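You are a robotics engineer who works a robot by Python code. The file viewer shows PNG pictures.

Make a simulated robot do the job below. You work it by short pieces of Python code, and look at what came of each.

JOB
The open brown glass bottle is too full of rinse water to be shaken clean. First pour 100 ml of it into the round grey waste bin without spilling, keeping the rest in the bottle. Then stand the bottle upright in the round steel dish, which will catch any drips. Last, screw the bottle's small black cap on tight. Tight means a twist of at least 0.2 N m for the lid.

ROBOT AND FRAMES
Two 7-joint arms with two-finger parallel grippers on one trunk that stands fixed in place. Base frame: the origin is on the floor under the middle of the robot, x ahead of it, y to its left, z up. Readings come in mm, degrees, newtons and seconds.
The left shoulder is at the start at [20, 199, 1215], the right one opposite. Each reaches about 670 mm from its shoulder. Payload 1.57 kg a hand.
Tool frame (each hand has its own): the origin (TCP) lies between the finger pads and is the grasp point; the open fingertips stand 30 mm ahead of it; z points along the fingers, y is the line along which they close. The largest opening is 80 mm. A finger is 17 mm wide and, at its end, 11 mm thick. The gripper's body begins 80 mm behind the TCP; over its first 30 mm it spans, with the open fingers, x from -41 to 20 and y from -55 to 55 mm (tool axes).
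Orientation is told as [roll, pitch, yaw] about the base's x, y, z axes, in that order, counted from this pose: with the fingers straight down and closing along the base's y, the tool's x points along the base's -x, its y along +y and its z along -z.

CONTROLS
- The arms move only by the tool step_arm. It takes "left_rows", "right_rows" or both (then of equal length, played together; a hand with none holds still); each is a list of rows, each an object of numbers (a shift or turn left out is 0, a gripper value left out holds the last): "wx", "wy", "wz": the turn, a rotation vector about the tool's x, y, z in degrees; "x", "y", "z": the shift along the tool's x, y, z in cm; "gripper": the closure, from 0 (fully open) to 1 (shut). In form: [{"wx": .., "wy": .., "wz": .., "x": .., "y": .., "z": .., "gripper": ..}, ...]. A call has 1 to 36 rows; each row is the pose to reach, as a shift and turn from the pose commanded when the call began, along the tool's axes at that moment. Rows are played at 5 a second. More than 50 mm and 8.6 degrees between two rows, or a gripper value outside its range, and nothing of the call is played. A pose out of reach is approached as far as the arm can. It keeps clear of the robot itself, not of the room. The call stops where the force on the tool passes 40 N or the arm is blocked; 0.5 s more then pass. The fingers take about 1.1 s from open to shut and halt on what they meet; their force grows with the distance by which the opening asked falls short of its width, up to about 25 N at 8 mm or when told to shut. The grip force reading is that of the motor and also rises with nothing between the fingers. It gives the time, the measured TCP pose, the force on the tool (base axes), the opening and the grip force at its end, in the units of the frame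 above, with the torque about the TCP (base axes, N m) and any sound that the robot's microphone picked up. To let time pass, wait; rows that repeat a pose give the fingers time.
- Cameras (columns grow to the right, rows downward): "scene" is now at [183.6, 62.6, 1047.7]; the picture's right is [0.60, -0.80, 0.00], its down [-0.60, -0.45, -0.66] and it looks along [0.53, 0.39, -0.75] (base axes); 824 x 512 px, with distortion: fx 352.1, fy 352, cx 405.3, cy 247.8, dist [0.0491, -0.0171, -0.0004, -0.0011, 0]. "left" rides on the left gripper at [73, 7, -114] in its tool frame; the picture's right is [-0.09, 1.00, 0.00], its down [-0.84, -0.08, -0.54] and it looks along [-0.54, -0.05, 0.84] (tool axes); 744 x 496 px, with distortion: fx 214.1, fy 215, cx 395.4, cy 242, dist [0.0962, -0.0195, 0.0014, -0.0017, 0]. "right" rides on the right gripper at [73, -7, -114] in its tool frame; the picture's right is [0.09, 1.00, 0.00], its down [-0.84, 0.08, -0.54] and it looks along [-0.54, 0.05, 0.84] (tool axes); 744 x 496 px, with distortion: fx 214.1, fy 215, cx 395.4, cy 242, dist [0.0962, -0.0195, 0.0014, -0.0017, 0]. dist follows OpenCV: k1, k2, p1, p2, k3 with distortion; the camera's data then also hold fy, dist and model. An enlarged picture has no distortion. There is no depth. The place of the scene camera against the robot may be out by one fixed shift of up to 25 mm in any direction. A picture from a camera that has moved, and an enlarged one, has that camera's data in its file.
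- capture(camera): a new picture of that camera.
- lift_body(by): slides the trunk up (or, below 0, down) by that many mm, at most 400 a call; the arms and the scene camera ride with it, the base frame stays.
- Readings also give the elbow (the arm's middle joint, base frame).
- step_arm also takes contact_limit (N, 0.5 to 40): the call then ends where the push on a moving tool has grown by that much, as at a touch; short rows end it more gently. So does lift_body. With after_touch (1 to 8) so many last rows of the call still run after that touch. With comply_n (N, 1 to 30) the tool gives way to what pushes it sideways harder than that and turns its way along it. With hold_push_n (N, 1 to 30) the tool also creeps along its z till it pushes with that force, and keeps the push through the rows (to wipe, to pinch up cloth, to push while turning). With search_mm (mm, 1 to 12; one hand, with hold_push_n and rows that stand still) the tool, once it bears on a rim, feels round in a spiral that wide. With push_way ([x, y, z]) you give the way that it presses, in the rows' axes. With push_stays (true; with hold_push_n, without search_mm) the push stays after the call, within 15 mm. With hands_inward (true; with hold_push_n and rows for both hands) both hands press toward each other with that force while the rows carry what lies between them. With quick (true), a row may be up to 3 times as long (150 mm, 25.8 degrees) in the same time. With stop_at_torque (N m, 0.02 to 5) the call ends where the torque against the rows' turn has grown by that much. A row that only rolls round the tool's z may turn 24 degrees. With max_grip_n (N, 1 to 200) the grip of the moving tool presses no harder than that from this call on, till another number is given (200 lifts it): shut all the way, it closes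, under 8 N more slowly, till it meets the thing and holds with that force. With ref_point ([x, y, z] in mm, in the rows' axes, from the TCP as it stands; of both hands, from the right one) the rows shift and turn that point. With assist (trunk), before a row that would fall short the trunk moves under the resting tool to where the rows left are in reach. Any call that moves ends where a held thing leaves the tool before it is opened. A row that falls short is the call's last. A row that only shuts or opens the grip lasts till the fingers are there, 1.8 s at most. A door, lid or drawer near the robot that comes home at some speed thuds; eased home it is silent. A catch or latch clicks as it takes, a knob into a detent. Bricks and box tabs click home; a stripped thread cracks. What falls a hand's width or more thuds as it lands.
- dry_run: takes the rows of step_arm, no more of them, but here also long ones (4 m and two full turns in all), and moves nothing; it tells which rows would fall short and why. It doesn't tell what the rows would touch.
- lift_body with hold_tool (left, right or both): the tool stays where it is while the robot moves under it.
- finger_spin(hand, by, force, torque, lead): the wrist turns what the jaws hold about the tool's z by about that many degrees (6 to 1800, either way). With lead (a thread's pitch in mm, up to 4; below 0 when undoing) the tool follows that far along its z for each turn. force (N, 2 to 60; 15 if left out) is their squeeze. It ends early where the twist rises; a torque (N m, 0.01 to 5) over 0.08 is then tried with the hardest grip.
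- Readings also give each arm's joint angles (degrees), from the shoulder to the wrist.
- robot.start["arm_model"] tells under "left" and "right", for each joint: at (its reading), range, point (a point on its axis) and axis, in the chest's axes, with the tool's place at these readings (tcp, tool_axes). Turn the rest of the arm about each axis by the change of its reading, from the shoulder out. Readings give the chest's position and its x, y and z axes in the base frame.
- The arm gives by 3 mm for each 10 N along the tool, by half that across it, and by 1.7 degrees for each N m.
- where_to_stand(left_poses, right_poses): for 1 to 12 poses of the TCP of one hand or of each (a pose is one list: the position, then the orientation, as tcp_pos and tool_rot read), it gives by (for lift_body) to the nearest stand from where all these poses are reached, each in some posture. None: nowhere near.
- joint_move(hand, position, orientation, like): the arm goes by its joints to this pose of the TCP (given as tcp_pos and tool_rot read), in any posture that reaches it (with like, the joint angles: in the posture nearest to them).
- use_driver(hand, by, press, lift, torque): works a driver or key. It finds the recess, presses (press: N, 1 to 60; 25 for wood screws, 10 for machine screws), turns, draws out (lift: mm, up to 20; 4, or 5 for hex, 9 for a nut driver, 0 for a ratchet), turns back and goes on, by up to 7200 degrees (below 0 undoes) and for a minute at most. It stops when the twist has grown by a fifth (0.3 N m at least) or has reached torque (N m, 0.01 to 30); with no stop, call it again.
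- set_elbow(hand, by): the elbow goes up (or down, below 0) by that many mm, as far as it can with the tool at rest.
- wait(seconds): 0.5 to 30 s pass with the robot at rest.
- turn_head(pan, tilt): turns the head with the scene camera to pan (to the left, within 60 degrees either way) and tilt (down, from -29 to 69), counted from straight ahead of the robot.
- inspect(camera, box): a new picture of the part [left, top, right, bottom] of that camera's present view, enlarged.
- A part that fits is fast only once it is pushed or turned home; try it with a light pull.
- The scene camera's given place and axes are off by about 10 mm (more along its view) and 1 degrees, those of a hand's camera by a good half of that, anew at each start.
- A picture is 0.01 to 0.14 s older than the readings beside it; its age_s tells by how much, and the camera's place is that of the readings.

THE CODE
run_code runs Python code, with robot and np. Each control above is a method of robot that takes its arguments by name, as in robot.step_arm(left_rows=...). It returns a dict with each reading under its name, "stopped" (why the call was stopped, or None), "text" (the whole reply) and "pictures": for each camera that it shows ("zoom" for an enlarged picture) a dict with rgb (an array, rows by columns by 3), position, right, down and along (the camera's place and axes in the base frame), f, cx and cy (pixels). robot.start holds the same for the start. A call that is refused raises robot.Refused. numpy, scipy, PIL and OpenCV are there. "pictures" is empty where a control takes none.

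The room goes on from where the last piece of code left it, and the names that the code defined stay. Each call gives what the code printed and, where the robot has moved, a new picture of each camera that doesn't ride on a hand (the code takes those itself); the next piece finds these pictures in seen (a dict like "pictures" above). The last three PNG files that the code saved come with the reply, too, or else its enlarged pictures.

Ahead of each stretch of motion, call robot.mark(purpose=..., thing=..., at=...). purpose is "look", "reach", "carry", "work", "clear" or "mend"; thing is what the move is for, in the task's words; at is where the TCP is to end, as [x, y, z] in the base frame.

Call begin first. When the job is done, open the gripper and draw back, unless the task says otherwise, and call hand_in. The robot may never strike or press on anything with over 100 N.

Request:
begin()

```text
The code runs in /workdir/runs/start0.
time_s: 0.0
left_tcp_pos: [275.1, 304.0, 1020.1]
left_tool_rot: [0.1, 0.0, -0.1]
left_contact_force: [-0.5, -0.4, -0.3]
left_moment: [-0.04, -0.03, 0.01]
left_grip_width: 79.8
left_grasp_force: 0.1
left_joint angles: [37.5, 67.1, -23.1, 120.0, 81.8, -113.0, 40.1]
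left_elbow: [101.6, 415.6, 1147.2]
right_tcp_pos: [346.8, 35.5, 1071.3]
right_tool_rot: [0.0, 0.1, -0.1]
right_contact_force: [-0.5, -0.8, -0.5]
right_moment: [0.0, 0.01, -0.03]
right_grip_width: 79.9
right_grasp_force: 0.1
right_joint angles: [92.8, -2.9, -77.3, 69.4, -91.8, 102.7, -107.5]
right_elbow: [260.6, -162.2, 1232.3]
trunk travel left (down, up): [-590.0, 650.0]
chest position: [-0.3, 0.4, 1216.1]
chest axes: [[1.0, 0.0, 0.0], [0.0, 1.0, 0.0], [0.0, 0.0, 1.0]]
head pan, tilt: [36.8, 48.7]
at 0 s; pictures: scene
```

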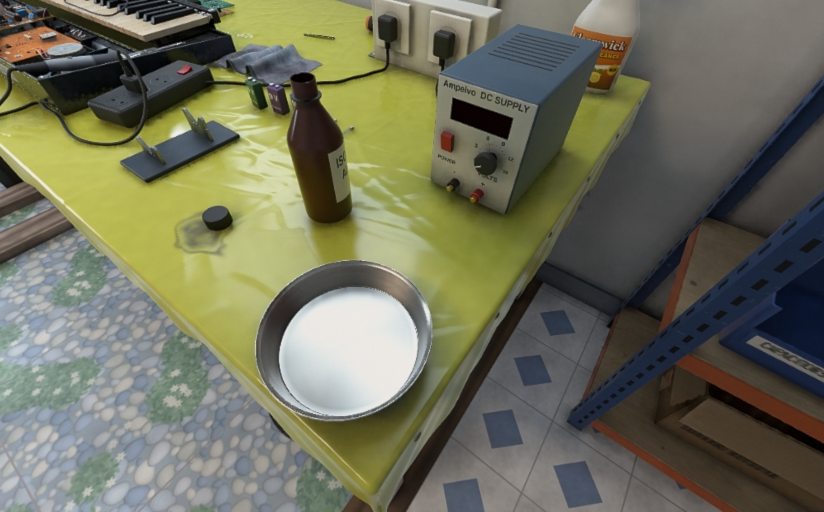

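```python
import json
from PIL import Image
s=robot.start
print(s.keys())
print(s['arm_model'])
p=s['pictures']['scene']
print({k:v for k,v in p.items() if k!='rgb'})
P0=p
def save(pic,name):
    Image.fromarray(pic['rgb']).save(name)
l=robot.capture(camera='left'); r=robot.capture(camera='right')
print(l['text'])
L0=l['pictures']['left'];R0=r['pictures']['right']
save(L0,'l0.png');save(R0,'r0.png')
print({k:v for k,v in L0.items() if k!='rgb'})
```

```text
dict_keys(['stopped', 'text', 'time_s', 'left_tcp_pos', 'left_tool_rot', 'left_contact_force', 'left_moment', 'left_grip_width', 'left_grasp_force', 'left_joint angles', 'left_elbow', 'right_tcp_pos', 'right_tool_rot', 'right_contact_force', 'right_moment', 'right_grip_width', 'right_grasp_force', 'right_joint angles', 'right_elbow', 'trunk travel left (down, up)', 'chest position', 'chest axes', 'head pan, tilt', 'pictures', 'arm_model'])
{'left': {'at': [37.49, 67.08, -23.11, 119.97, 81.8, -113.01, 40.11], 'range': [[-66.0, 170.0], [-23.0, 147.0], [-147.0, 147.0], [2.0, 144.0], [-164.0, 164.0], [-115.0, 115.0], [-172.0, 172.0]], 'point': [[20.0, 137.8, 0.0], [20.0, 198.9, 0.0], [37.0, 265.0, -22.2], [101.6, 415.2, -66.8], [169.2, 392.3, -42.6], [274.9, 303.3, 16.1], [274.9, 303.3, -38.9]], 'axis': [[0.0, -1.0, 0.0], [0.7935, 0.0, 0.6086], [-0.237, -0.921, 0.3091], [0.2042, -0.3583, -0.911], [-0.7044, 0.5925, -0.3909], [-0.6438, -0.7652, 0.0001], [0.0001, 0.0001, 1.0]], 'slides': [False, False, False, False, False, False, False], 'tcp': [274.9, 303.3, -193.9], 'tool_axes': [[-1.0, -0.0006, 0.0001], [-0.0006, 1.0, -0.0001], [-0.0001, -0.0001, -1.0]]}, 'right': {'at': [92.85, -2.88, -77.3, 69.45, -91.75, 102.74, -107.54], 'range': [[-66.0, 170.0], [-23.0, 147.0], [-147.0, 147.0], [2.0, 144.0], [-164.0, 164.0], [-115.0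, 115.0], [-172.0, 172.0]], 'point': [[20.0, -137.8, 0.0], [20.0, -198.9, 0.0], [91.6, -195.3, 3.6], [257.0, -161.4, 17.6], [302.8, -103.4, 32.4], [347.0, 36.2, 65.5], [347.0, 36.2, 10.5]], 'axis': [[0.0, -1.0, 0.0], [0.0497, 0.0, -0.9988], [0.9975, 0.0502, 0.0496], [-0.0375, -0.2195, 0.9749], [0.2942, 0.9299, 0.2207], [-0.9534, 0.3016, -0.0001], [0.0002, 0.0001, -1.0]], 'slides': [False, False, False, False, False, False, False], 'tcp': [347.0, 36.2, -144.5], 'tool_axes': [[-1.0, 0.0003, -0.0002], [0.0003, 1.0, 0.0001], [0.0002, 0.0001, -1.0]]}}
{'position': array([ 183.6,   62.6, 1047.7]), 'right': array([ 0.5983, -0.8013,  0.    ]), 'down': array([-0.6023, -0.4498, -0.6595]), 'along': array([ 0.5284,  0.3946, -0.7517]), 'f': 352.1, 'cx': 405.3, 'cy': 247.8, 'fy': 352.0, 'dist': array([ 0.0491, -0.0171, -0.0004, -0.0011,  0.    ]), 'model': 'radial', 'age_s': 0.097}
taken
{'position': array([ 201.5,  312. , 1136.3]), 'right': array([ 0.0925,  0.9957, -0.0021]), 'down': array([ 0.8374, -0.0768,  0.5412]), 'along': array([ 0.5387, -0.0518, -0.8409]), 'f': 214.1, 'cx': 395.4, 'cy': 242.0, 'fy': 215.0, 'dist': array([ 0.0962, -0.0195,  0.0014, -0.0017,  0.    ]), 'model': 'radial', 'age_s': 0.091}
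at 0 s; pictures: l0.png, r0.png
```

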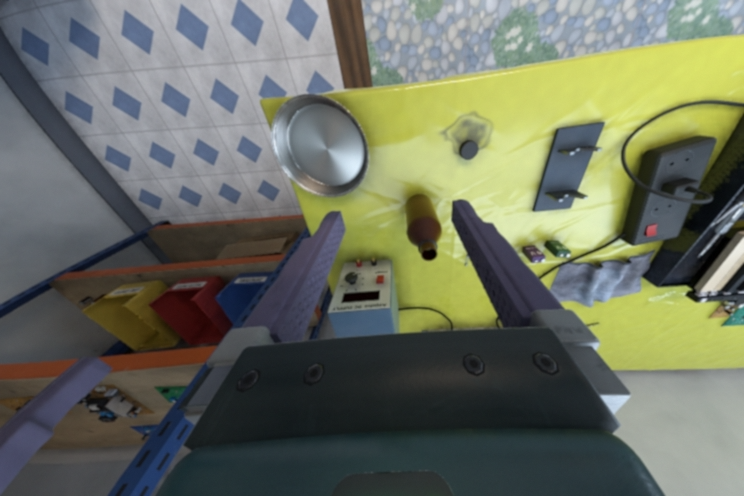

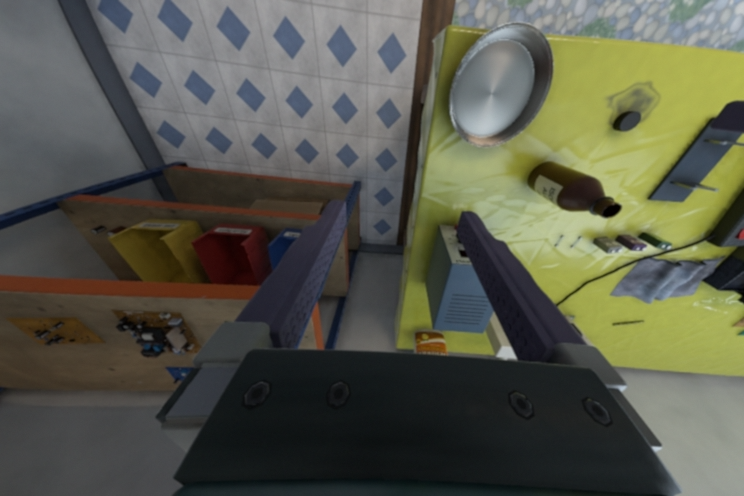

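```python
robot.mark(purpose='look',thing='round grey waste bin',at=[275,304,1020])
r=robot.turn_head(pan=60,tilt=45)
print(r['text'])
P1=robot.capture(camera='scene')['pictures']['scene']
print({k:v for k,v in P1.items() if k!='rgb'})
```

```text
time_s: 1.3
left_tcp_pos: [275.1, 304.0, 1020.1]
left_tool_rot: [0.1, 0.0, -0.1]
left_contact_force: [0.3, -0.2, -0.1]
left_moment: [0.0, -0.01, 0.03]
left_grip_width: 79.8
left_grasp_force: 0.0
left_joint angles: [37.5, 67.1, -23.1, 120.0, 81.8, -113.0, 40.1]
left_elbow: [101.6, 415.6, 1147.2]
right_tcp_pos: [346.8, 35.5, 1071.3]
right_tool_rot: [0.0, 0.1, -0.1]
right_contact_force: [0.3, 0.6, 0.7]
right_moment: [-0.03, -0.04, 0.0]
right_grip_width: 79.9
right_grasp_force: 0.0
right_joint angles: [92.8, -2.9, -77.3, 69.4, -91.8, 102.7, -107.5]
right_elbow: [260.6, -162.2, 1232.3]
trunk travel left (down, up): [-590.0, 650.0]
chest position: [-0.3, 0.4, 1216.1]
chest axes: [[1.0, 0.0, 0.0], [0.0, 1.0, 0.0], [0.0, 0.0, 1.0]]
head pan, tilt: [59.9, 45.0]
{'position': array([ 154.8,   94.9, 1054.7]), 'right': array([ 0.8652, -0.5014,  0.    ]), 'down': array([-0.3546, -0.612 , -0.7069]), 'along': array([ 0.3544,  0.6116, -0.7073]), 'f': 352.1, 'cx': 405.3, 'cy': 247.8, 'fy': 352.0, 'dist': array([ 0.0491, -0.0171, -0.0004, -0.0011,  0.    ]), 'model': 'radial', 'age_s': 0.104}
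at 1 s; pictures: scene
```

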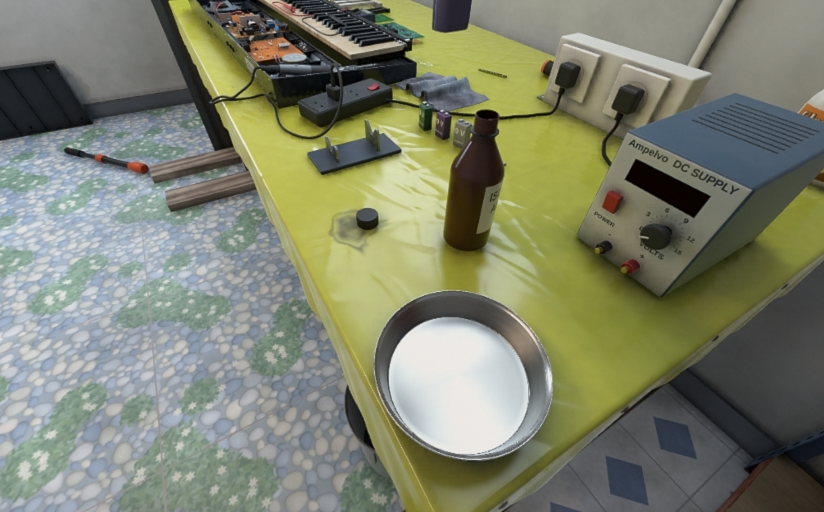

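```python
z=robot.inspect(camera='scene',box=[300,350,460,500])
save(z['pictures']['zoom'],'z1.png')
r=robot.turn_head(pan=0,tilt=69)
P2=robot.capture(camera='scene')['pictures']['scene']
print({k:v for k,v in P2.items() if k!='rgb'})
```

```text
{'position': array([ 170.1,    0. , 1016.8]), 'right': array([ 0., -1.,  0.]), 'down': array([-0.9325,  0.    , -0.361 ]), 'along': array([ 0.361 ,  0.    , -0.9325]), 'f': 352.1, 'cx': 405.3, 'cy': 247.8, 'fy': 352.0, 'dist': array([ 0.0491, -0.0171, -0.0004, -0.0011,  0.    ]), 'model': 'radial', 'age_s': 0.076}
at 3 s; pictures: scene, z1.png
```

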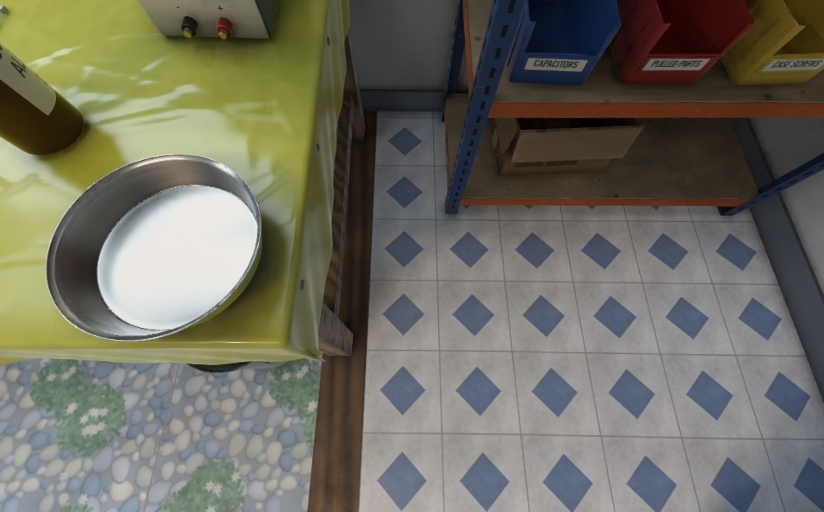

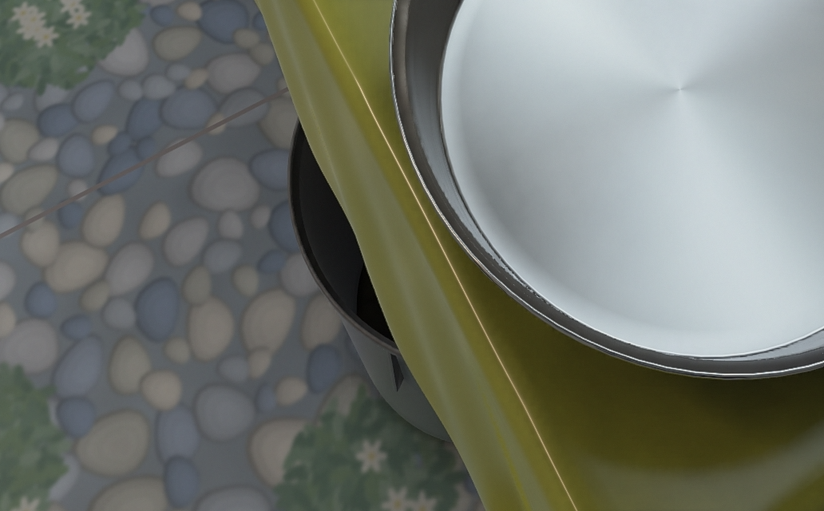

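```python
import cv2
from scipy.spatial.transform import Rotation as Rot
from scipy.optimize import least_squares
def Kd(p):
    K=np.array([[p['f'],0,p['cx']],[0,p.get('fy',p['f']),p['cy']],[0,0,1.]])
    d=np.array(p.get('dist',np.zeros(5)) if p.get('dist',None) is not None else np.zeros(5),float)
    return K,d
def Rc(p): return np.stack([p['right'],p['down'],p['along']],1)
def ray(p,uv):
    K,d=Kd(p)
    n=cv2.undistortPointsIter(np.array([[uv]],float),K,d,None,None,(3,100,1e-9))[0,0]
    v=Rc(p)@np.array([n[0],n[1],1.]); return np.array(p['position'],float),v/np.linalg.norm(v)
def proj(p,X):
    K,d=Kd(p); X=np.atleast_2d(np.array(X,float))
    c=(X-p['position'])@Rc(p)
    return cv2.projectPoints(c,np.zeros(3),np.zeros(3),K,d)[0][:,0]
def onz(p,uv,z):
    o,v=ray(p,uv); return o+v*(z-o[2])/v[2]
def tri(obs):
    A=np.zeros((3,3));b=np.zeros(3);rs=[]
    for p,uv in obs:
        o,v=ray(p,uv);M=np.eye(3)-np.outer(v,v);A+=M;b+=M@o;rs.append((o,M))
    X=np.linalg.solve(A,b);return X.round(1),[round(float(np.linalg.norm(M@(X-o))),1) for o,M in rs]
np.set_printoptions(suppress=True,precision=3,linewidth=160)
print('mouth',tri([(P0,(303,78)),(P1,(487,114)),(L0,(429,255)),(R0,(612,210))]))
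print('cap',tri([(P0,(216,214)),(P1,(367,215)),(L0,(468.5,150)),(R0,(629,121))]))
print('dish c',tri([(P0,(350,349)),(P1,(462,376)),(L0,(328,148)),(R0,(492,92))]))
print('corner',tri([(P0,(372,503)),(L0,(261,101)),(R0,(447,27))]))
print('red switch',tri([(P0,(185,70)),(P1,(373,87)),(L0,(651,230))]))
def crop(p,box,s=4,name='c.png'):
    im=Image.fromarray(p['rgb']).crop(box); im=im.resize((im.width*s,im.height*s),Image.BICUBIC); im.save(name)
crop(L0,(250,70,510,280),4,'c1.png');crop(R0,(420,10,680,240),4,'c2.png')
```

```text
mouth (array([381.3, 335.6, 905.2]), [9.9, 3.5, 7.8, 5.3])
cap (array([283.3, 415.6, 766.6]), [9.8, 3.5, 7.5, 7.4])
dish c (array([260.9, 189.3, 752. ]), [6.5, 8.2, 7.4, 9.2])
corner (array([189.3, 102. , 725.4]), [6.3, 2.5, 6.7])
red switch (array([452.3, 732.9, 788. ]), [10.0, 1.9, 11.1])
at 3 s; pictures: c1.png, c2.png
```

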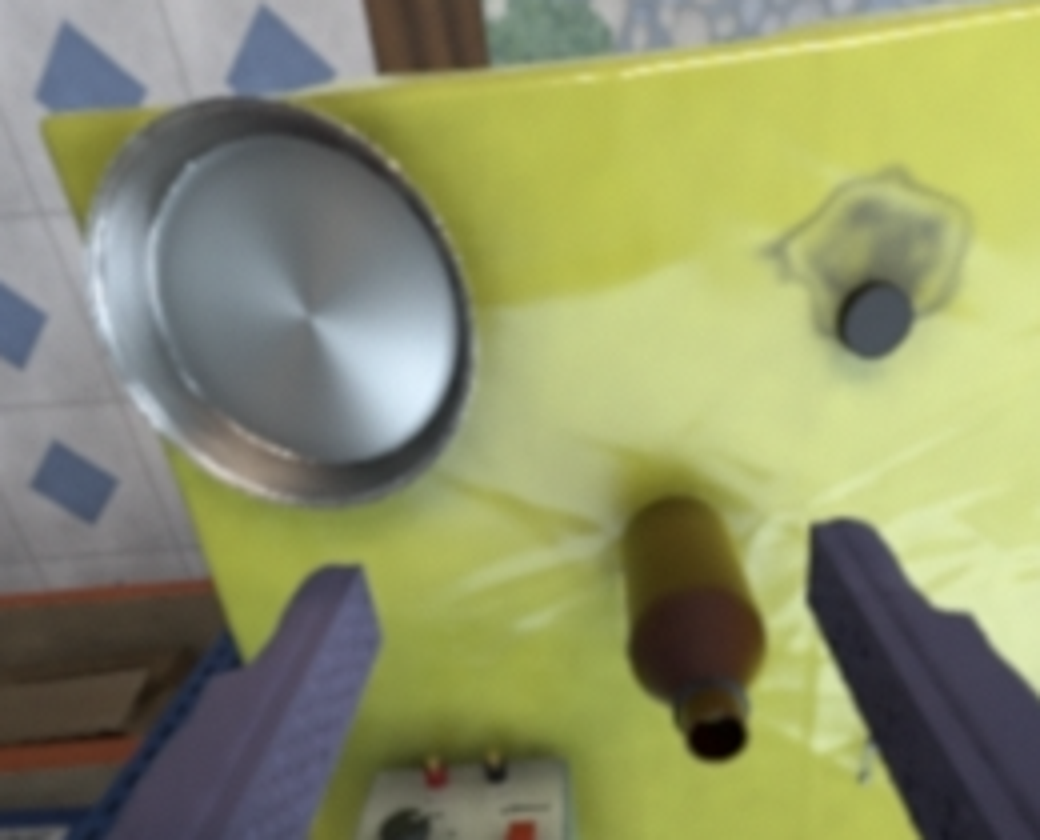

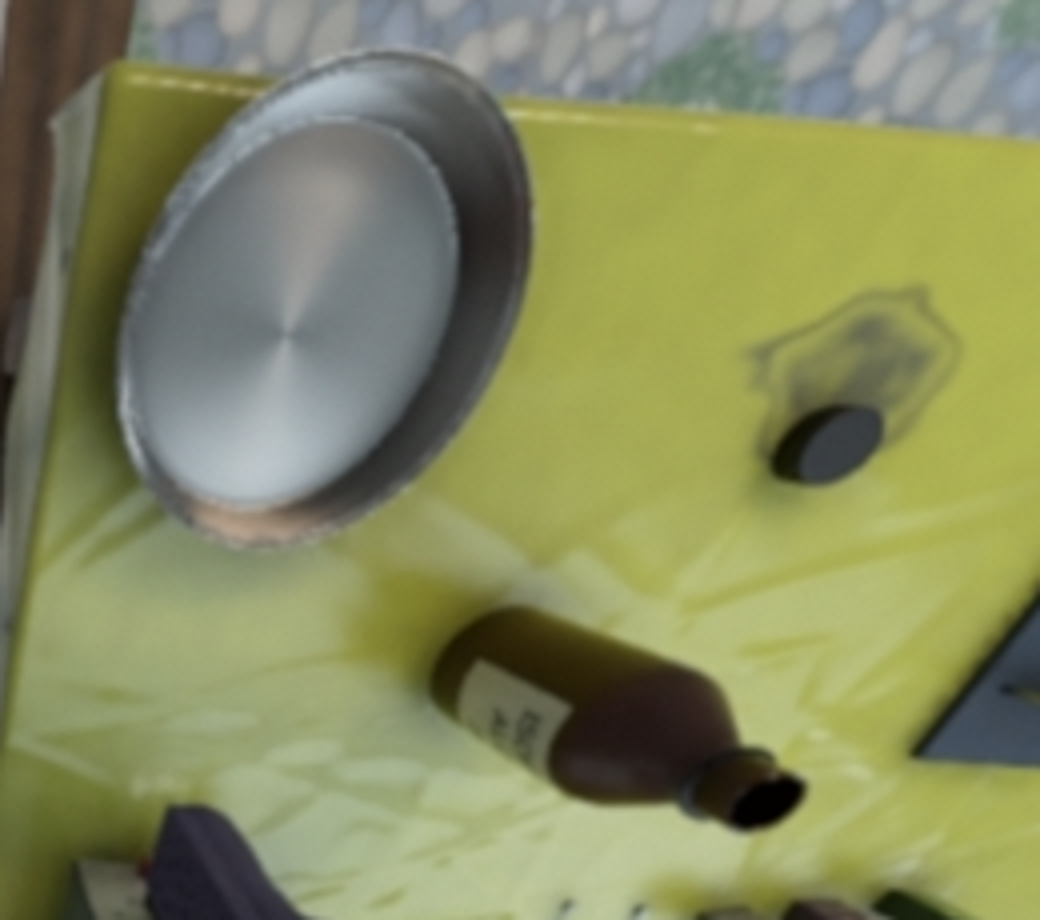

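```python
Z1=z['pictures']['zoom']
print({k:v for k,v in Z1.items() if k!='rgb'})
Z2=robot.inspect(camera='scene',box=[150,320,330,430])['pictures']['zoom']
print({k:v for k,v in Z2.items() if k!='rgb'})
def gam(p,name,g=0.5):
    Image.fromarray((255*(p['rgb']/255.)**g).astype(np.uint8)).save(name)
gam(Z1,'z1.png',0.6);gam(Z2,'z2.png',0.6)
for zz in (250,300,350,400):
    print(zz,[onz(Z1,uv,zz).round(0) for uv in [(298,120),(290,200),(320,290),(398,355)]])
```

```text
{'position': array([ 154.8,   94.9, 1054.7]), 'right': array([ 0.865, -0.501,  0.   ]), 'down': array([-0.355, -0.612, -0.707]), 'along': array([ 0.354,  0.612, -0.707]), 'f': 1232.1, 'cx': 499.1, 'cy': -354.9, 'age_s': 0.104}
{'position': array([ 170.1,    0. , 1016.8]), 'right': array([ 0., -1.,  0.]), 'down': array([-0.932,  0.   , -0.361]), 'along': array([ 0.361,  0.   , -0.932]), 'f': 1647.1, 'cx': 1168.7, 'cy': -330.6, 'age_s': 0.076}
250 [array([218., 471., 250.]), array([192., 425., 250.]), array([187., 367., 250.]), array([212., 312., 250.])]
300 [array([214., 447., 300.]), array([190., 405., 300.]), array([185., 350., 300.]), array([208., 298., 300.])]
350 [array([210., 424., 350.]), array([188., 384., 350.]), array([183., 333., 350.]), array([205., 285., 350.])]
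400 [array([206., 401., 400.]), array([185., 364., 400.]), array([181., 316., 400.]), array([201., 271., 400.])]
at 3 s; pictures: z1.png, z2.png
```

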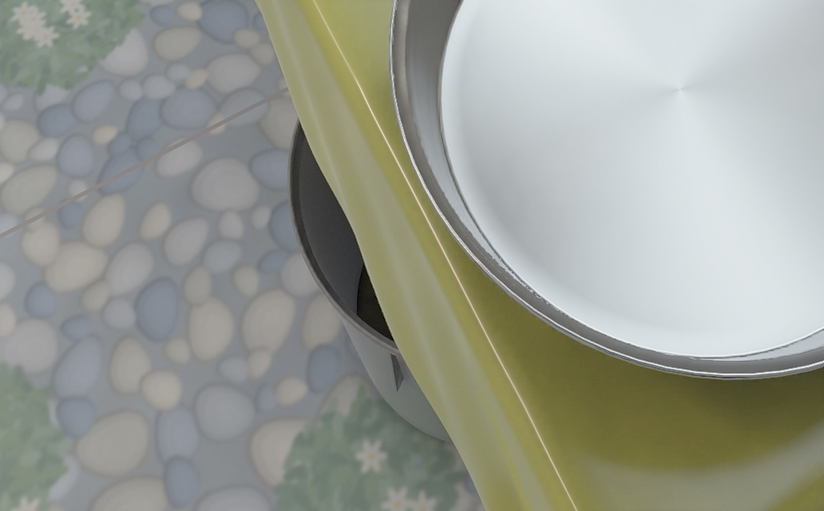

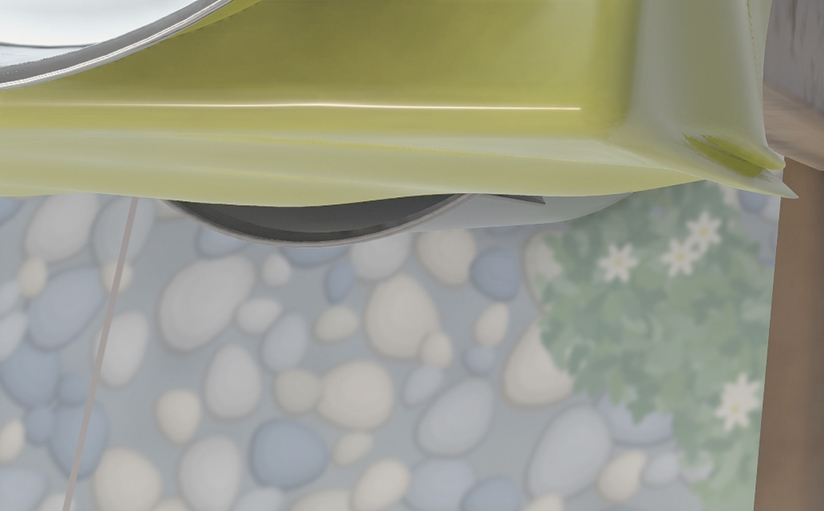

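```python
robot.mark(purpose='look',thing='brown glass bottle',at=[275,304,1020])
r=robot.turn_head(pan=52,tilt=35)
P3=robot.capture(camera='scene')['pictures']['scene']
def zoom_at(cam,X,half,name=None,g=1.0,pic=None):
    if pic is None: pic=robot.capture(camera=cam)['pictures'][cam]
    u,v=proj(pic,X)[0]; H,W=pic['rgb'].shape[:2]
    hw=half*W/H
    u=min(max(u,hw),W-hw); v=min(max(v,half),H-half)
    zp=robot.inspect(camera=cam,box=[int(u-hw),int(v-half),int(u+hw),int(v+half)])['pictures']['zoom']
    if name: gam(zp,name,g)
    return zp
Zb=zoom_at('scene',[381,335,835],90,'zb.png',0.6,P3)
Zm=zoom_at('scene',[381,335,890],36,'zm.png',0.6,P3)
Zc=zoom_at('scene',[283,415,760],30,'zc.png',0.6,P3)
for q in (Zb,Zm,Zc): print({k:v for k,v in q.items() if k!='rgb'})
```

```text
{'position': array([ 174.4,   95.2, 1075. ]), 'right': array([ 0.787, -0.617,  0.   ]), 'down': array([-0.353, -0.451, -0.82 ]), 'along': array([ 0.505,  0.645, -0.573]), 'f': 1002.5, 'cx': 375.9, 'cy': 218.0, 'age_s': 0.091}
{'position': array([ 174.4,   95.2, 1075. ]), 'right': array([ 0.787, -0.617,  0.   ]), 'down': array([-0.353, -0.451, -0.82 ]), 'along': array([ 0.505,  0.645, -0.573]), 'f': 2503.4, 'cx': 314.5, 'cy': 459.9, 'age_s': 0.091}
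{'position': array([ 174.4,   95.2, 1075. ]), 'right': array([ 0.787, -0.617,  0.   ]), 'down': array([-0.353, -0.451, -0.82 ]), 'along': array([ 0.505,  0.645, -0.573]), 'f': 3004.8, 'cx': 1172.5, 'cy': -256.3, 'age_s': 0.091}
at 5 s; pictures: scene, zb.png, zm.png, zc.png
```

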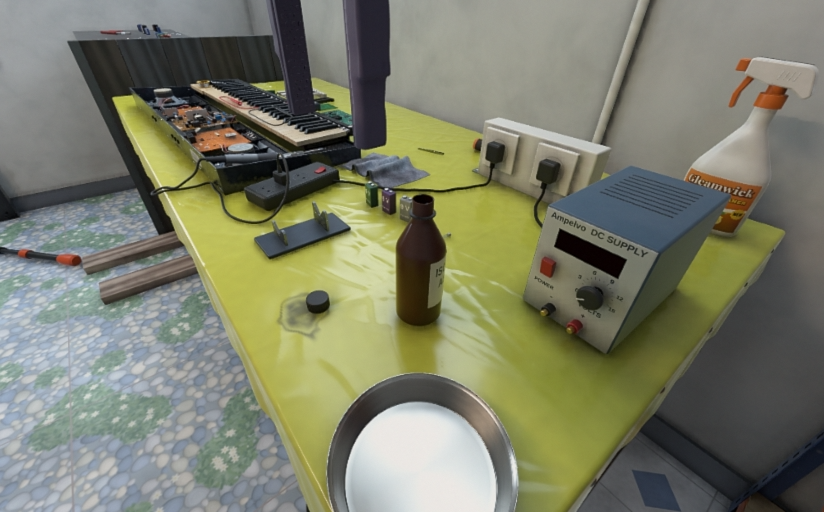

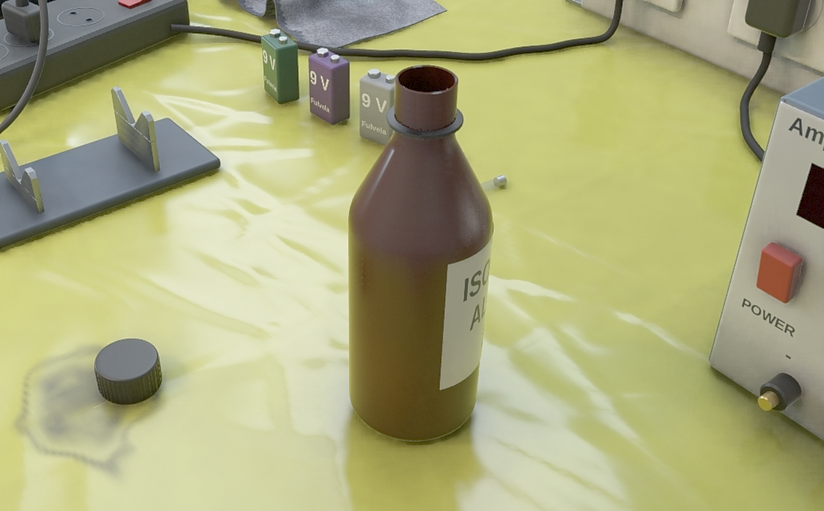

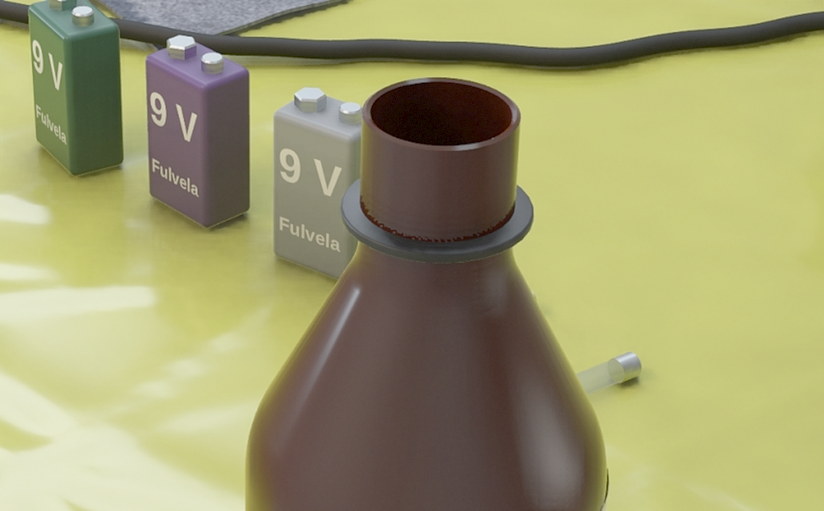

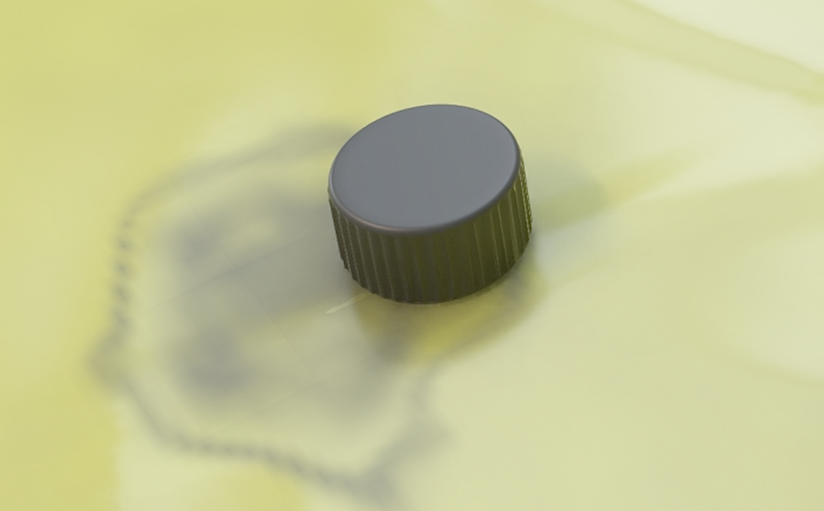

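```python
ZL1=robot.inspect(camera='left',box=[260,80,560,280])['pictures']['zoom']
ZR1=robot.inspect(camera='right',box=[400,20,744,250])['pictures']['zoom']
ZF=robot.inspect(camera='scene',box=[230,30,440,160])['pictures']['zoom']
gam(ZL1,'a.png',0.7);gam(ZR1,'b.png',0.7);gam(ZF,'c.png',0.6)
for q in (ZL1,ZR1,ZF): print({k:v for k,v in q.items() if k!='rgb'})
```

```text
{'position': array([ 201.5,  312. , 1136.2]), 'right': array([ 0.092,  0.996, -0.002]), 'down': array([ 0.837, -0.077,  0.541]), 'along': array([ 0.539, -0.052, -0.841]), 'f': 553.4, 'cx': 336.7, 'cy': 401.3, 'age_s': 0.085}
{'position': array([ 273.1,   29.8, 1186. ]), 'right': array([-0.093,  0.996,  0.002]), 'down': array([0.836, 0.077, 0.543]), 'along': array([ 0.54 ,  0.052, -0.84 ]), 'f': 498.6, 'cx': -2.3, 'cy': 481.7, 'age_s': 0.073}
{'position': array([ 174.4,   95.2, 1075. ]), 'right': array([ 0.787, -0.617,  0.   ]), 'down': array([-0.353, -0.451, -0.82 ]), 'along': array([ 0.505,  0.645, -0.573]), 'f': 1399.6, 'cx': 686.4, 'cy': 853.4, 'age_s': 0.091}
at 5 s; pictures: a.png, b.png, c.png
```

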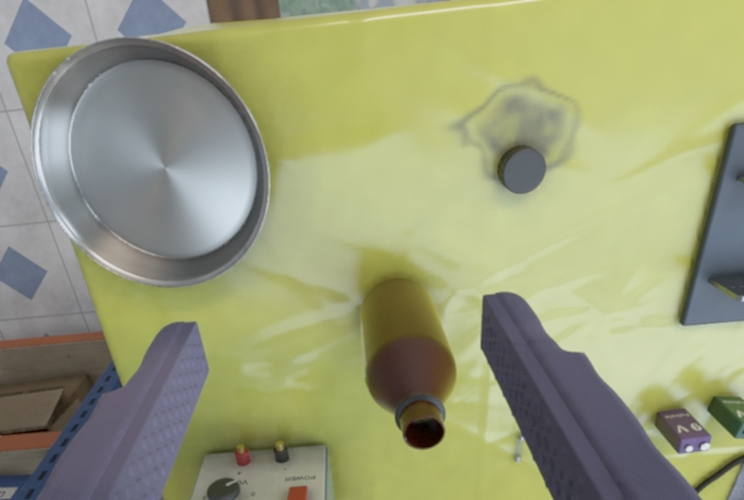

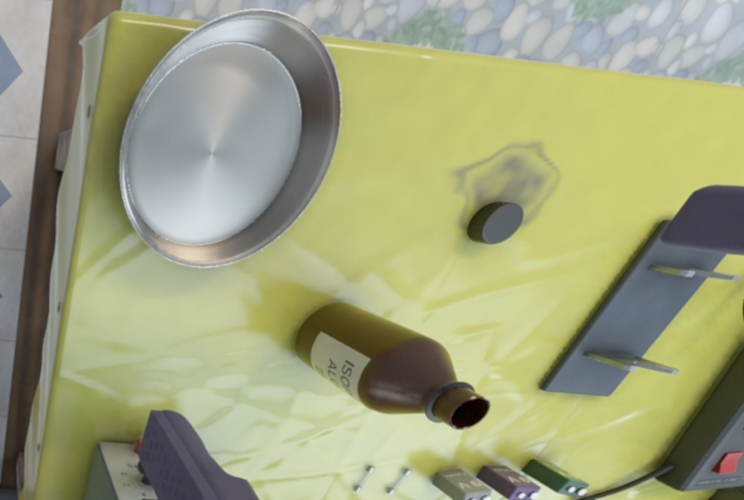

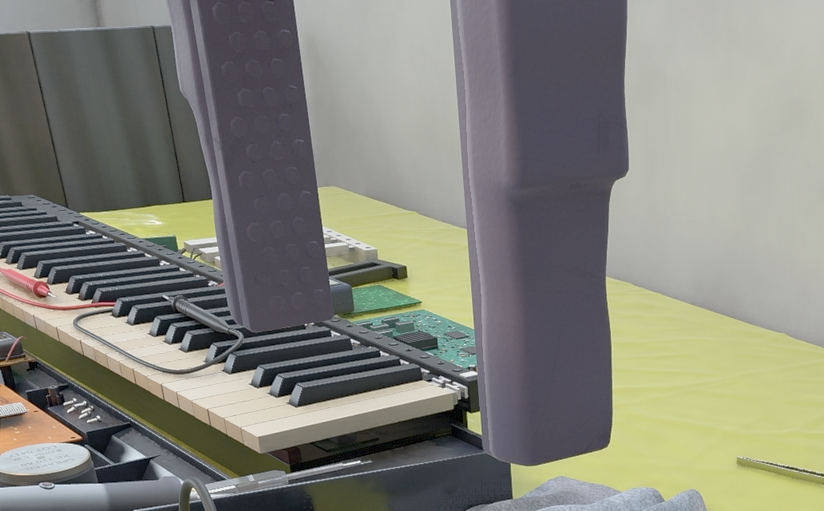

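```python
R0m=np.diag([-1.,1,-1])
def Rtool(rpy): return Rot.from_euler('xyz',rpy,degrees=True).as_matrix()@R0m
def rpy_of(R): return Rot.from_matrix(R@R0m).as_euler('xyz',degrees=True)
def pose(r,h): return np.array(r[h+'_tcp_pos'],float),Rtool(r[h+'_tool_rot'])
for q in (P0,P1,P2,P3,Z1,Z2,Zb,Zm,Zc,ZF): q['cam']='scene'
for q in (L0,ZL1): q['cam']='left'
for q in (R0,ZR1): q['cam']='right'
CI={'scene':0,'left':6,'right':12}
def fix(p,c=None):
    c=CAL if c is None else c
    i=CI[p['cam']];R=Rc(p)
    u,_,vt=np.linalg.svd(R);R=u@vt
    pos=p['position']+R@c[i:i+3]+(c[18:21] if p['cam']=='scene' else 0)
    R2=R@Rot.from_rotvec(np.radians(c[i+3:i+6])).as_matrix()
    q=dict(p);q.update(position=pos,right=R2[:,0],down=R2[:,1],along=R2[:,2]);return q
pl,Rl=pose(robot.start,'left');pr,Rr=pose(robot.start,'right')
PTS={'dish':[(ZL1,(166,167)),(ZR1,(212,153)),(Z1,(680,90))],
'cap':[(ZL1,(524,170)),(ZR1,(503,222.5)),(Zc,(425,166)),(P0,(215.5,214)),(P1,(367,215))],
'mouth':[(ZL1,(424.5,432.5)),(ZR1,(470,413)),(Zm,(441,113)),(P0,(302.5,78)),(P1,(487.5,114.5))],
'b1':[(ZL1,(705,446)),(Zm,(181,42))],
'b2':[(ZL1,(689,448)),(Zm,(212,58))],
'hold':[(ZL1,(683,323)),(ZR1,(542,387)),(Zb,(220,161))],
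'sw':[(P0,(185,70)),(P1,(373,87)),(P3,(320,170.5)),(L0,(651,230)),(ZR1,(729,463))],
'red':[(ZL1,(241,449)),(P3,(569,331)),(P2,(224,35)),(P0,(472,200))],
'blk':[(ZL1,(280,445)),(Zb,(766,403)),(P2,(187,34)),(P0,(449,188.5))],
}
KNOWN=[(ZF,(291,326),pl+Rl@[0,40,30],6),(ZF,(565,457),pl+Rl@[0,-51,30],10),
(ZL1,(197,323),pl+Rl@[8.5,-40,30],4),(ZL1,(209,372),pl+Rl@[-8.5,-40,30],4),(ZL1,(483,296),pl+Rl@[8.5,40,30],4),(ZL1,(481,347),pl+Rl@[-8.5,40,30],4),
(ZR1,(151,411),pr+Rr@[8.5,40,30],4),(ZR1,(139,455),pr+Rr@[-8.5,40,30],4)]
PRI=np.array([5,5,8,.7,.7,.7, 3,3,5,.5,.5,.5, 3,3,5,.5,.5,.5, 10,10,10])
def bundle(verbose=True):
    names=list(PTS)
    x0=np.concatenate([np.zeros(21)]+[tri(PTS[n])[0] for n in names])
    def res(x,show=False):
        c=x[:21];out=[c/PRI];cache={}
        def F(p):
            if id(p) not in cache: cache[id(p)]=fix(p,c)
            return cache[id(p)]
        for k,n in enumerate(names):
            X=x[21+3*k:24+3*k];e=[]
            for p,uv in PTS[n]:
                d=proj(F(p),X)[0]-uv;out.append(d/max(0.7,p['f']/800));e.append(d.round(1).tolist())
            if show: print(n,X.round(1),e)
        for p,uv,X,s in KNOWN:
            d=proj(F(p),X)[0]-uv;out.append(d/s)
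            if show: print('known',d.round(1))
        return np.concatenate(out)
    o=least_squares(res,x0,loss='soft_l1')
    if verbose: res(o.x,True);print(o.x[:21].reshape(7,3))
    return o.x[:21],{n:o.x[21+3*k:24+3*k] for k,n in enumerate(names)}
CAL,XP=bundle()
```

```text
dish [264.2 185.8 724.1] [[-0.1, 0.1], [-0.1, 0.1], [-0.5, -0.1]]
cap [288.9 431.7 729.5] [[0.1, 0.0], [0.1, -0.1], [1.8, 2.1], [0.0, -0.1], [-0.1, -0.2]]
mouth [391.6 341.4 883.7] [[-0.0, 0.5], [-0.1, -0.1], [-0.4, 1.0], [-0.4, -0.2], [-0.1, 0.2]]
b1 [520.1 594.7 760.3] [[0.0, -0.0], [0.2, -0.1]]
b2 [520.9 581.6 760.4] [[0.0, -0.0], [0.0, -0.0]]
hold [424.2 576.6 716.1] [[-0.3, -0.0], [0.4, 1.4], [-0.8, 1.6]]
sw [472.6 780.1 747.9] [[-0.1, 0.1], [0.3, -0.3], [0.3, -0.6], [0.4, -0.0], [-0.2, -0.4]]
red [508.4 192.6 727.7] [[0.2, -0.6], [0.6, -0.1], [-0.5, 0.2], [1.0, -0.1]]
blk [506.7 229.1 729.5] [[-0.1, 0.1], [-0.7, -0.4], [0.4, -0.2], [-0.1, 0.2]]
known [ 6.4 -4.1]
known [2.6 0.5]
known [ 1.  -3.3]
known [ 1.9 -0.5]
known [-1.  -1.5]
known [-1.7  2.1]
known [-0.  -2.7]
known [-1.8  1.7]
[[ -0.118   3.742 -11.325]
 [ -0.379   0.184  -0.434]
 [ -2.556   2.64    3.15 ]
 [  0.078   0.155   0.306]
 [ -6.257   0.19    8.444]
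 [ -0.534  -0.3     0.116]
 [ -2.744  -2.26  -16.918]]
at 5 s; pictures: none, as the robot has not moved
```

```python
def rectify(p,x0,x1,y0,y1,z,res=2.):
    xs=np.arange(x1,x0,-res);ys=np.arange(y1,y0,-res)
    X,Y=np.meshgrid(xs,ys,indexing='ij');P=np.stack([X,Y,np.full_like(X,z)],-1).reshape(-1,3)
    c=(P-p['position'])@Rc(p)
    uv=proj(p,P);bad=(c[:,2]<=0)|(np.hypot(c[:,0],c[:,1])/c[:,2]>1.9);uv[bad]=-10
    uv=uv.reshape(len(xs),len(ys),2).astype(np.float32)
    return cv2.remap(p['rgb'],uv[...,0],uv[...,1],cv2.INTER_CUBIC)
ims=[rectify(fix(p),-100,1100,-1100,100,0,2.) for p in (P2,P0,L0,R0)]
DI=[]
vis=[]
for p,im in zip((P2,P0,L0,R0),ims):
    f=im.astype(float)+1;m=((f[...,2]-f[...,0])/(f[...,2]+f[...,0]))
    m=cv2.GaussianBlur(m,(0,0),1.5)
    bg=cv2.medianBlur((np.clip(m*400+100,0,255)).astype(np.uint8),91).astype(float);mm=(m*400+100-bg)>30
    n,lab,st,ce=cv2.connectedComponentsWithStats(mm.astype(np.uint8))
    v=im.copy();L=[]
    for s_,c_ in zip(st[1:],ce[1:]):
        if 36<s_[2]<62 and 36<s_[3]<62 and abs(s_[2]-s_[3])<7 and 0.48<s_[4]/(s_[2]*s_[3])<0.68:
            X=np.array([1100-2*c_[1],100-2*c_[0],0]);L.append((X,proj(fix(p),X)[0]));cv2.circle(v,(int(c_[0]),int(c_[1])),3,(255,0,0),-1)
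    DI.append((p,L));vis.append(v);print([x[0][:2].round(0).tolist() for x in L])
Image.fromarray(np.vstack([np.hstack(vis[:2]),np.hstack(vis[2:])])).save('a.png')
```

```text
[[938.0, -0.0], [740.0, -0.0], [540.0, -0.0], [540.0, -200.0], [540.0, -399.0], [540.0, -597.0], [539.0, -796.0], [539.0, -993.0], [342.0, -0.0], [341.0, -200.0], [341.0, -399.0], [341.0, -598.0], [340.0, -797.0], [340.0, -995.0], [142.0, -0.0], [142.0, -200.0], [142.0, -400.0], [142.0, -599.0], [141.0, -798.0], [142.0, -997.0]]
[[938.0, -1.0], [740.0, -2.0], [541.0, -2.0], [542.0, -202.0], [352.0, 6.0]]
[[661.0, -294.0], [544.0, -395.0], [544.0, -594.0], [544.0, -792.0], [544.0, -989.0], [345.0, -595.0], [345.0, -793.0], [346.0, -991.0], [345.0, -396.0], [146.0, -397.0], [146.0, -596.0], [146.0, -794.0], [148.0, -992.0], [-52.0, -597.0], [-52.0, -795.0], [-51.0, -993.0], [-53.0, 1.0], [-53.0, -198.0], [-52.0, -397.0]]
[[946.0, -3.0], [747.0, -4.0], [549.0, -403.0], [549.0, -603.0], [549.0, -803.0], [550.0, -1002.0], [547.0, -205.0], [547.0, -4.0], [348.0, -204.0], [349.0, -403.0], [349.0, -603.0], [350.0, -803.0], [350.0, -1002.0], [348.0, -4.0], [149.0, -4.0], [149.0, -204.0], [149.0, -404.0], [150.0, -603.0], [150.0, -803.0]]
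at 5 s; pictures: a.png
```

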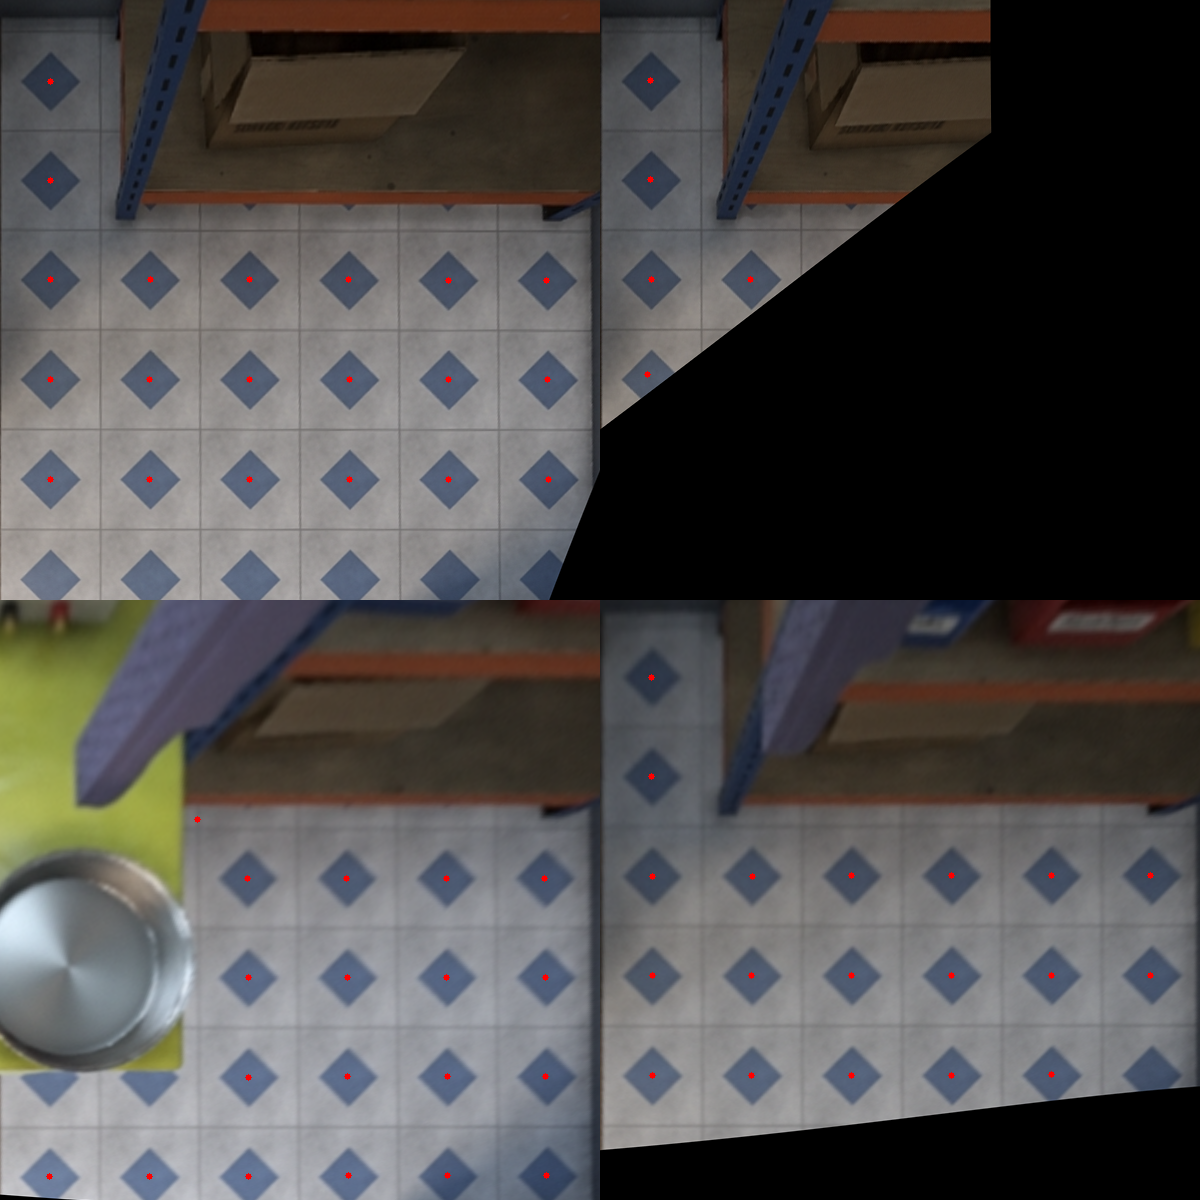

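```python
TILES=[]
for p,L in DI:
    ij=[];uv=[]
    for X,u in L:
        i,j=round((X[0]-145)/200),round(X[1]/200)
        if abs(X[0]-145-200*i)<9 and abs(X[1]-200*j)<13 and not (p is P0 and i==1): ij.append((i,j));uv.append(u)
    TILES.append((p,np.array(ij,float),np.array(uv)))
def bundle(verbose=True):
    names=list(PTS)
    x0=np.concatenate([CAL,[145,0,0,200]]+[tri([(fix(p),u) for p,u in PTS[n]])[0] for n in names])
    def res(x,show=False):
        c=x[:21];out=[c/PRI,[(x[24]-200)/0.5]];cache={}
        def F(p):
            if id(p) not in cache: cache[id(p)]=fix(p,c)
            return cache[id(p)]
        a=np.radians(x[23]);M=np.array([[np.cos(a),np.sin(a)],[-np.sin(a),np.cos(a)]])
        for p,ij,uv in TILES:
            X=np.c_[ij*x[24]@M+x[21:23],np.zeros(len(ij))];d=proj(F(p),X)-uv;out.append(d.ravel()/0.6)
            if show: print('tiles',np.abs(d).mean(0))
        for k,n in enumerate(names):
            X=x[25+3*k:28+3*k];e=[]
            for p,uv in PTS[n]:
                d=proj(F(p),X)[0]-uv;out.append(d/max(0.7,p['f']/800));e.append(d.round(1).tolist())
            if show: print(n,X.round(1),e)
        for p,uv,X,s in KNOWN:
            d=proj(F(p),X)[0]-uv;out.append(d/s)
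            if show: print('known',d.round(1))
        return np.concatenate(out)
    o=least_squares(res,x0,loss='soft_l1')
    if verbose: res(o.x,True);print(o.x[:21].reshape(7,3),o.x[21:25])
    return o.x[:21],{n:o.x[25+3*k:28+3*k] for k,n in enumerate(names)}
CAL,XP=bundle()
```

```text
tiles [0.133 0.074]
tiles [0.105 0.149]
tiles [0.108 0.152]
tiles [0.122 0.07 ]
dish [264.  185.5 726.5] [[-0.1, 0.0], [-0.4, 0.1], [-0.6, -0.5]]
cap [289.  430.7 731.4] [[0.1, 0.1], [-0.3, -0.1], [0.1, 0.8], [-0.4, -0.2], [-0.0, -0.2]]
mouth [391.6 341.  884.5] [[-0.0, 0.3], [0.1, -0.0], [-0.1, 0.6], [-0.1, -0.1], [-0.0, 0.4]]
b1 [519.  592.2 763.2] [[-0.0, 0.1], [-0.6, 0.3]]
b2 [519.9 579.2 763.3] [[-0.0, 0.1], [-0.7, 0.4]]
hold [423.9 574.5 718.7] [[-0.3, 0.1], [0.4, 1.3], [-1.0, 1.9]]
sw [472.1 776.3 750.9] [[-0.1, -0.0], [0.6, 0.1], [0.4, -0.4], [0.5, 0.2], [-0.1, -0.6]]
red [507.7 191.9 730.3] [[0.3, -0.6], [0.9, -0.3], [-0.6, 0.2], [1.3, 0.1]]
blk [506.1 228.3 731.8] [[-0.0, -0.1], [-0.3, -0.5], [0.1, -0.1], [0.1, 0.4]]
known [ 7.6 -3.5]
known [ 3.9 -0.1]
known [ 2.  -3.6]
known [ 2.9 -1.2]
known [-1.9 -1.7]
known [-2.5  1.5]
known [ 0.1 -2.5]
known [-1.6  2. ]
[[ -1.677   3.05  -13.037]
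 [ -0.168   0.302  -0.509]
 [ -2.117   2.544   2.017]
 [ -0.05   -0.006   0.308]
 [ -6.338   0.174   8.808]
 [ -0.452  -0.263   0.255]
 [ -1.75   -2.708 -19.095]] [146.686  -1.806   0.014 199.486]
at 5 s; pictures: none, as the robot has not moved
```

```python
def fitcirc(obs,x0,fixed=None):
    # obs: [(pic,[uv..])]; horizontal circle x,y,z,r
    fixed=fixed or {}
    rays=[ray(fix(p),u) for p,us in obs for u in us]
    idx=[i for i in range(4) if i not in fixed]
    def full(x):
        f=np.array(x0,float);f[idx]=x
        for k,v in fixed.items(): f[k]=v
        return f
    def res(x):
        f=full(x);return [np.linalg.norm((o+v*(f[2]-o[2])/v[2])[:2]-f[:2])-f[3] for o,v in rays]
    o=least_squares(res,np.array(x0,float)[idx]);return full(o.x).round(1),np.abs(o.fun).max().round(2)
m=XP['mouth']
print('mouth outer',fitcirc([(Zm,[(362,112),(441,77),(521,116),(441,150)])],[*m,12],{2:m[2]}))
print('mouth inner',fitcirc([(Zm,[(370,112),(441,81),(512,114),(441,145)])],[*m,12],{2:m[2]}))
print('ring',fitcirc([(Zm,[(341,206),(533,210),(437,256)])],[*m,12],{0:m[0],1:m[1]}))
print('base',fitcirc([(Zb,[(357,415),(380,434),(412,441),(445,436),(470,417)])],[m[0],m[1],715,30],{0:m[0],1:m[1]}))
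c=XP['cap']
print('cap top',fitcirc([(Zc,[(329,185),(440,104),(522,155),(410,231),(360,130),(490,205)])],[*c,14],{2:c[2]}))
print('cap bot',fitcirc([(Zc,[(347,270),(380,296),(425,304),(480,290),(525,250)])],[c[0],c[1],715,14],{0:c[0],1:c[1]}))
print('dish rim',fitcirc([(ZL1,[(32,140),(125,38),(270,185),(175,287),(68,236),(227,80)]),(ZR1,[(120,170),(260,10),(341,100),(197,266)]),(P1,[(374,370),(456,290),(553,385),(472,461)]),(P0,[(255,345),(350,260),(433,330),(338,421)])],[264,185,760,85]))
print('dish floor',fitcirc([(ZL1,[(69,145),(146,59),(257,175),(178,258)]),(ZR1,[(129,170),(238,42),(301,115),(192,245)]),(P1,[(389,378),(452,317),(529,392),(466,454)]),(P0,[(279,355),(352,287),(418,345),(345,415)])],[264,185,720,65]))
print('bin',fitcirc([(Z1,[(298,122),(290,165),(291,210),(303,258),(325,296),(360,330),(398,354)]),(Z2,[(163,201),(220,231),(300,247),(380,238),(440,214),(470,196)])],[290,390,300,110]))
# bottle profile from silhouettes
def axdist(p,uv,c):
    o,v=ray(fix(p),uv);t=((np.array(c[:2])-o[:2])@v[:2])/(v[:2]@v[:2]);X=o+t*v;return round(float(np.linalg.norm(X[:2]-c[:2])),1),round(float(X[2]),1)
for uv in [(350,390),(349,300),(349,225),(356,197),(370,172),(388,141),(477,392),(486,305),(493,230),(487,200),(474,174),(456,141)]: print(uv,axdist(Zb,uv,m))
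for uv in [(361,170),(357,250),(345,272),(300,343),(262,405),(248,450),(246,500),(517,170),(513,255),(522,280),(563,353),(592,410),(605,460)]: print(uv,axdist(Zm,uv,m))
print('edge',[onz(fix(ZL1),u,715).round(0) for u in [(10,55),(300,20),(560,2)]],[onz(fix(ZR1),u,715).round(0) for u in [(112,13),(450,50),(740,85),(40,450)]])
```

```text
mouth outer (array([391.9, 341.2, 884.5,  12.1]), np.float64(0.02))
mouth inner (array([391.9, 341.3, 884.5,  10.7]), np.float64(0.12))
ring (array([391.6, 341. , 868.2,  15. ]), np.float64(0.02))
base (array([391.6, 341. , 717.5,  30.1]), np.float64(0.15))
cap top (array([289.2, 430.8, 731.4,  14.7]), np.float64(0.25))
cap bot (array([289. , 430.7, 716.2,  14.9]), np.float64(0.13))
dish rim (array([264. , 185.1, 757.1,  75.4]), np.float64(0.97))
dish floor (array([263.7, 184.9, 728.1,  63.4]), np.float64(1.52))
bin (array([296.1, 357.4, 271.4, 116. ]), np.float64(0.84))
(350, 390) (29.9, 720.3)
(349, 300) (30.1, 775.8)
(349, 225) (29.9, 816.5)
(356, 197) (26.9, 830.5)
(370, 172) (21.3, 842.5)
(388, 141) (14.2, 856.9)
(477, 392) (30.2, 723.4)
(486, 305) (30.6, 776.7)
(493, 230) (30.5, 817.3)
(487, 200) (26.9, 831.8)
(474, 174) (20.8, 843.6)
(456, 141) (12.7, 858.1)
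(361, 170) (12.0, 874.5)
(357, 250) (12.3, 860.2)
(345, 272) (14.2, 856.1)
(300, 343) (21.2, 842.9)
(262, 405) (27.4, 831.0)
(248, 450) (29.8, 822.1)
(246, 500) (30.1, 811.9)
(517, 170) (12.1, 875.6)
(513, 255) (12.3, 860.4)
(522, 280) (14.0, 856.0)
(563, 353) (21.4, 843.1)
(592, 410) (26.8, 832.8)
(605, 460) (29.7, 823.3)
edge [array([190., 100., 715.]), array([190., 288., 715.]), array([196., 449., 715.])] [array([191.,  95., 715.]), array([189., 338., 715.]), array([189., 561., 715.]), array([538.,  92., 715.])]
at 5 s; pictures: none, as the robot has not moved
```

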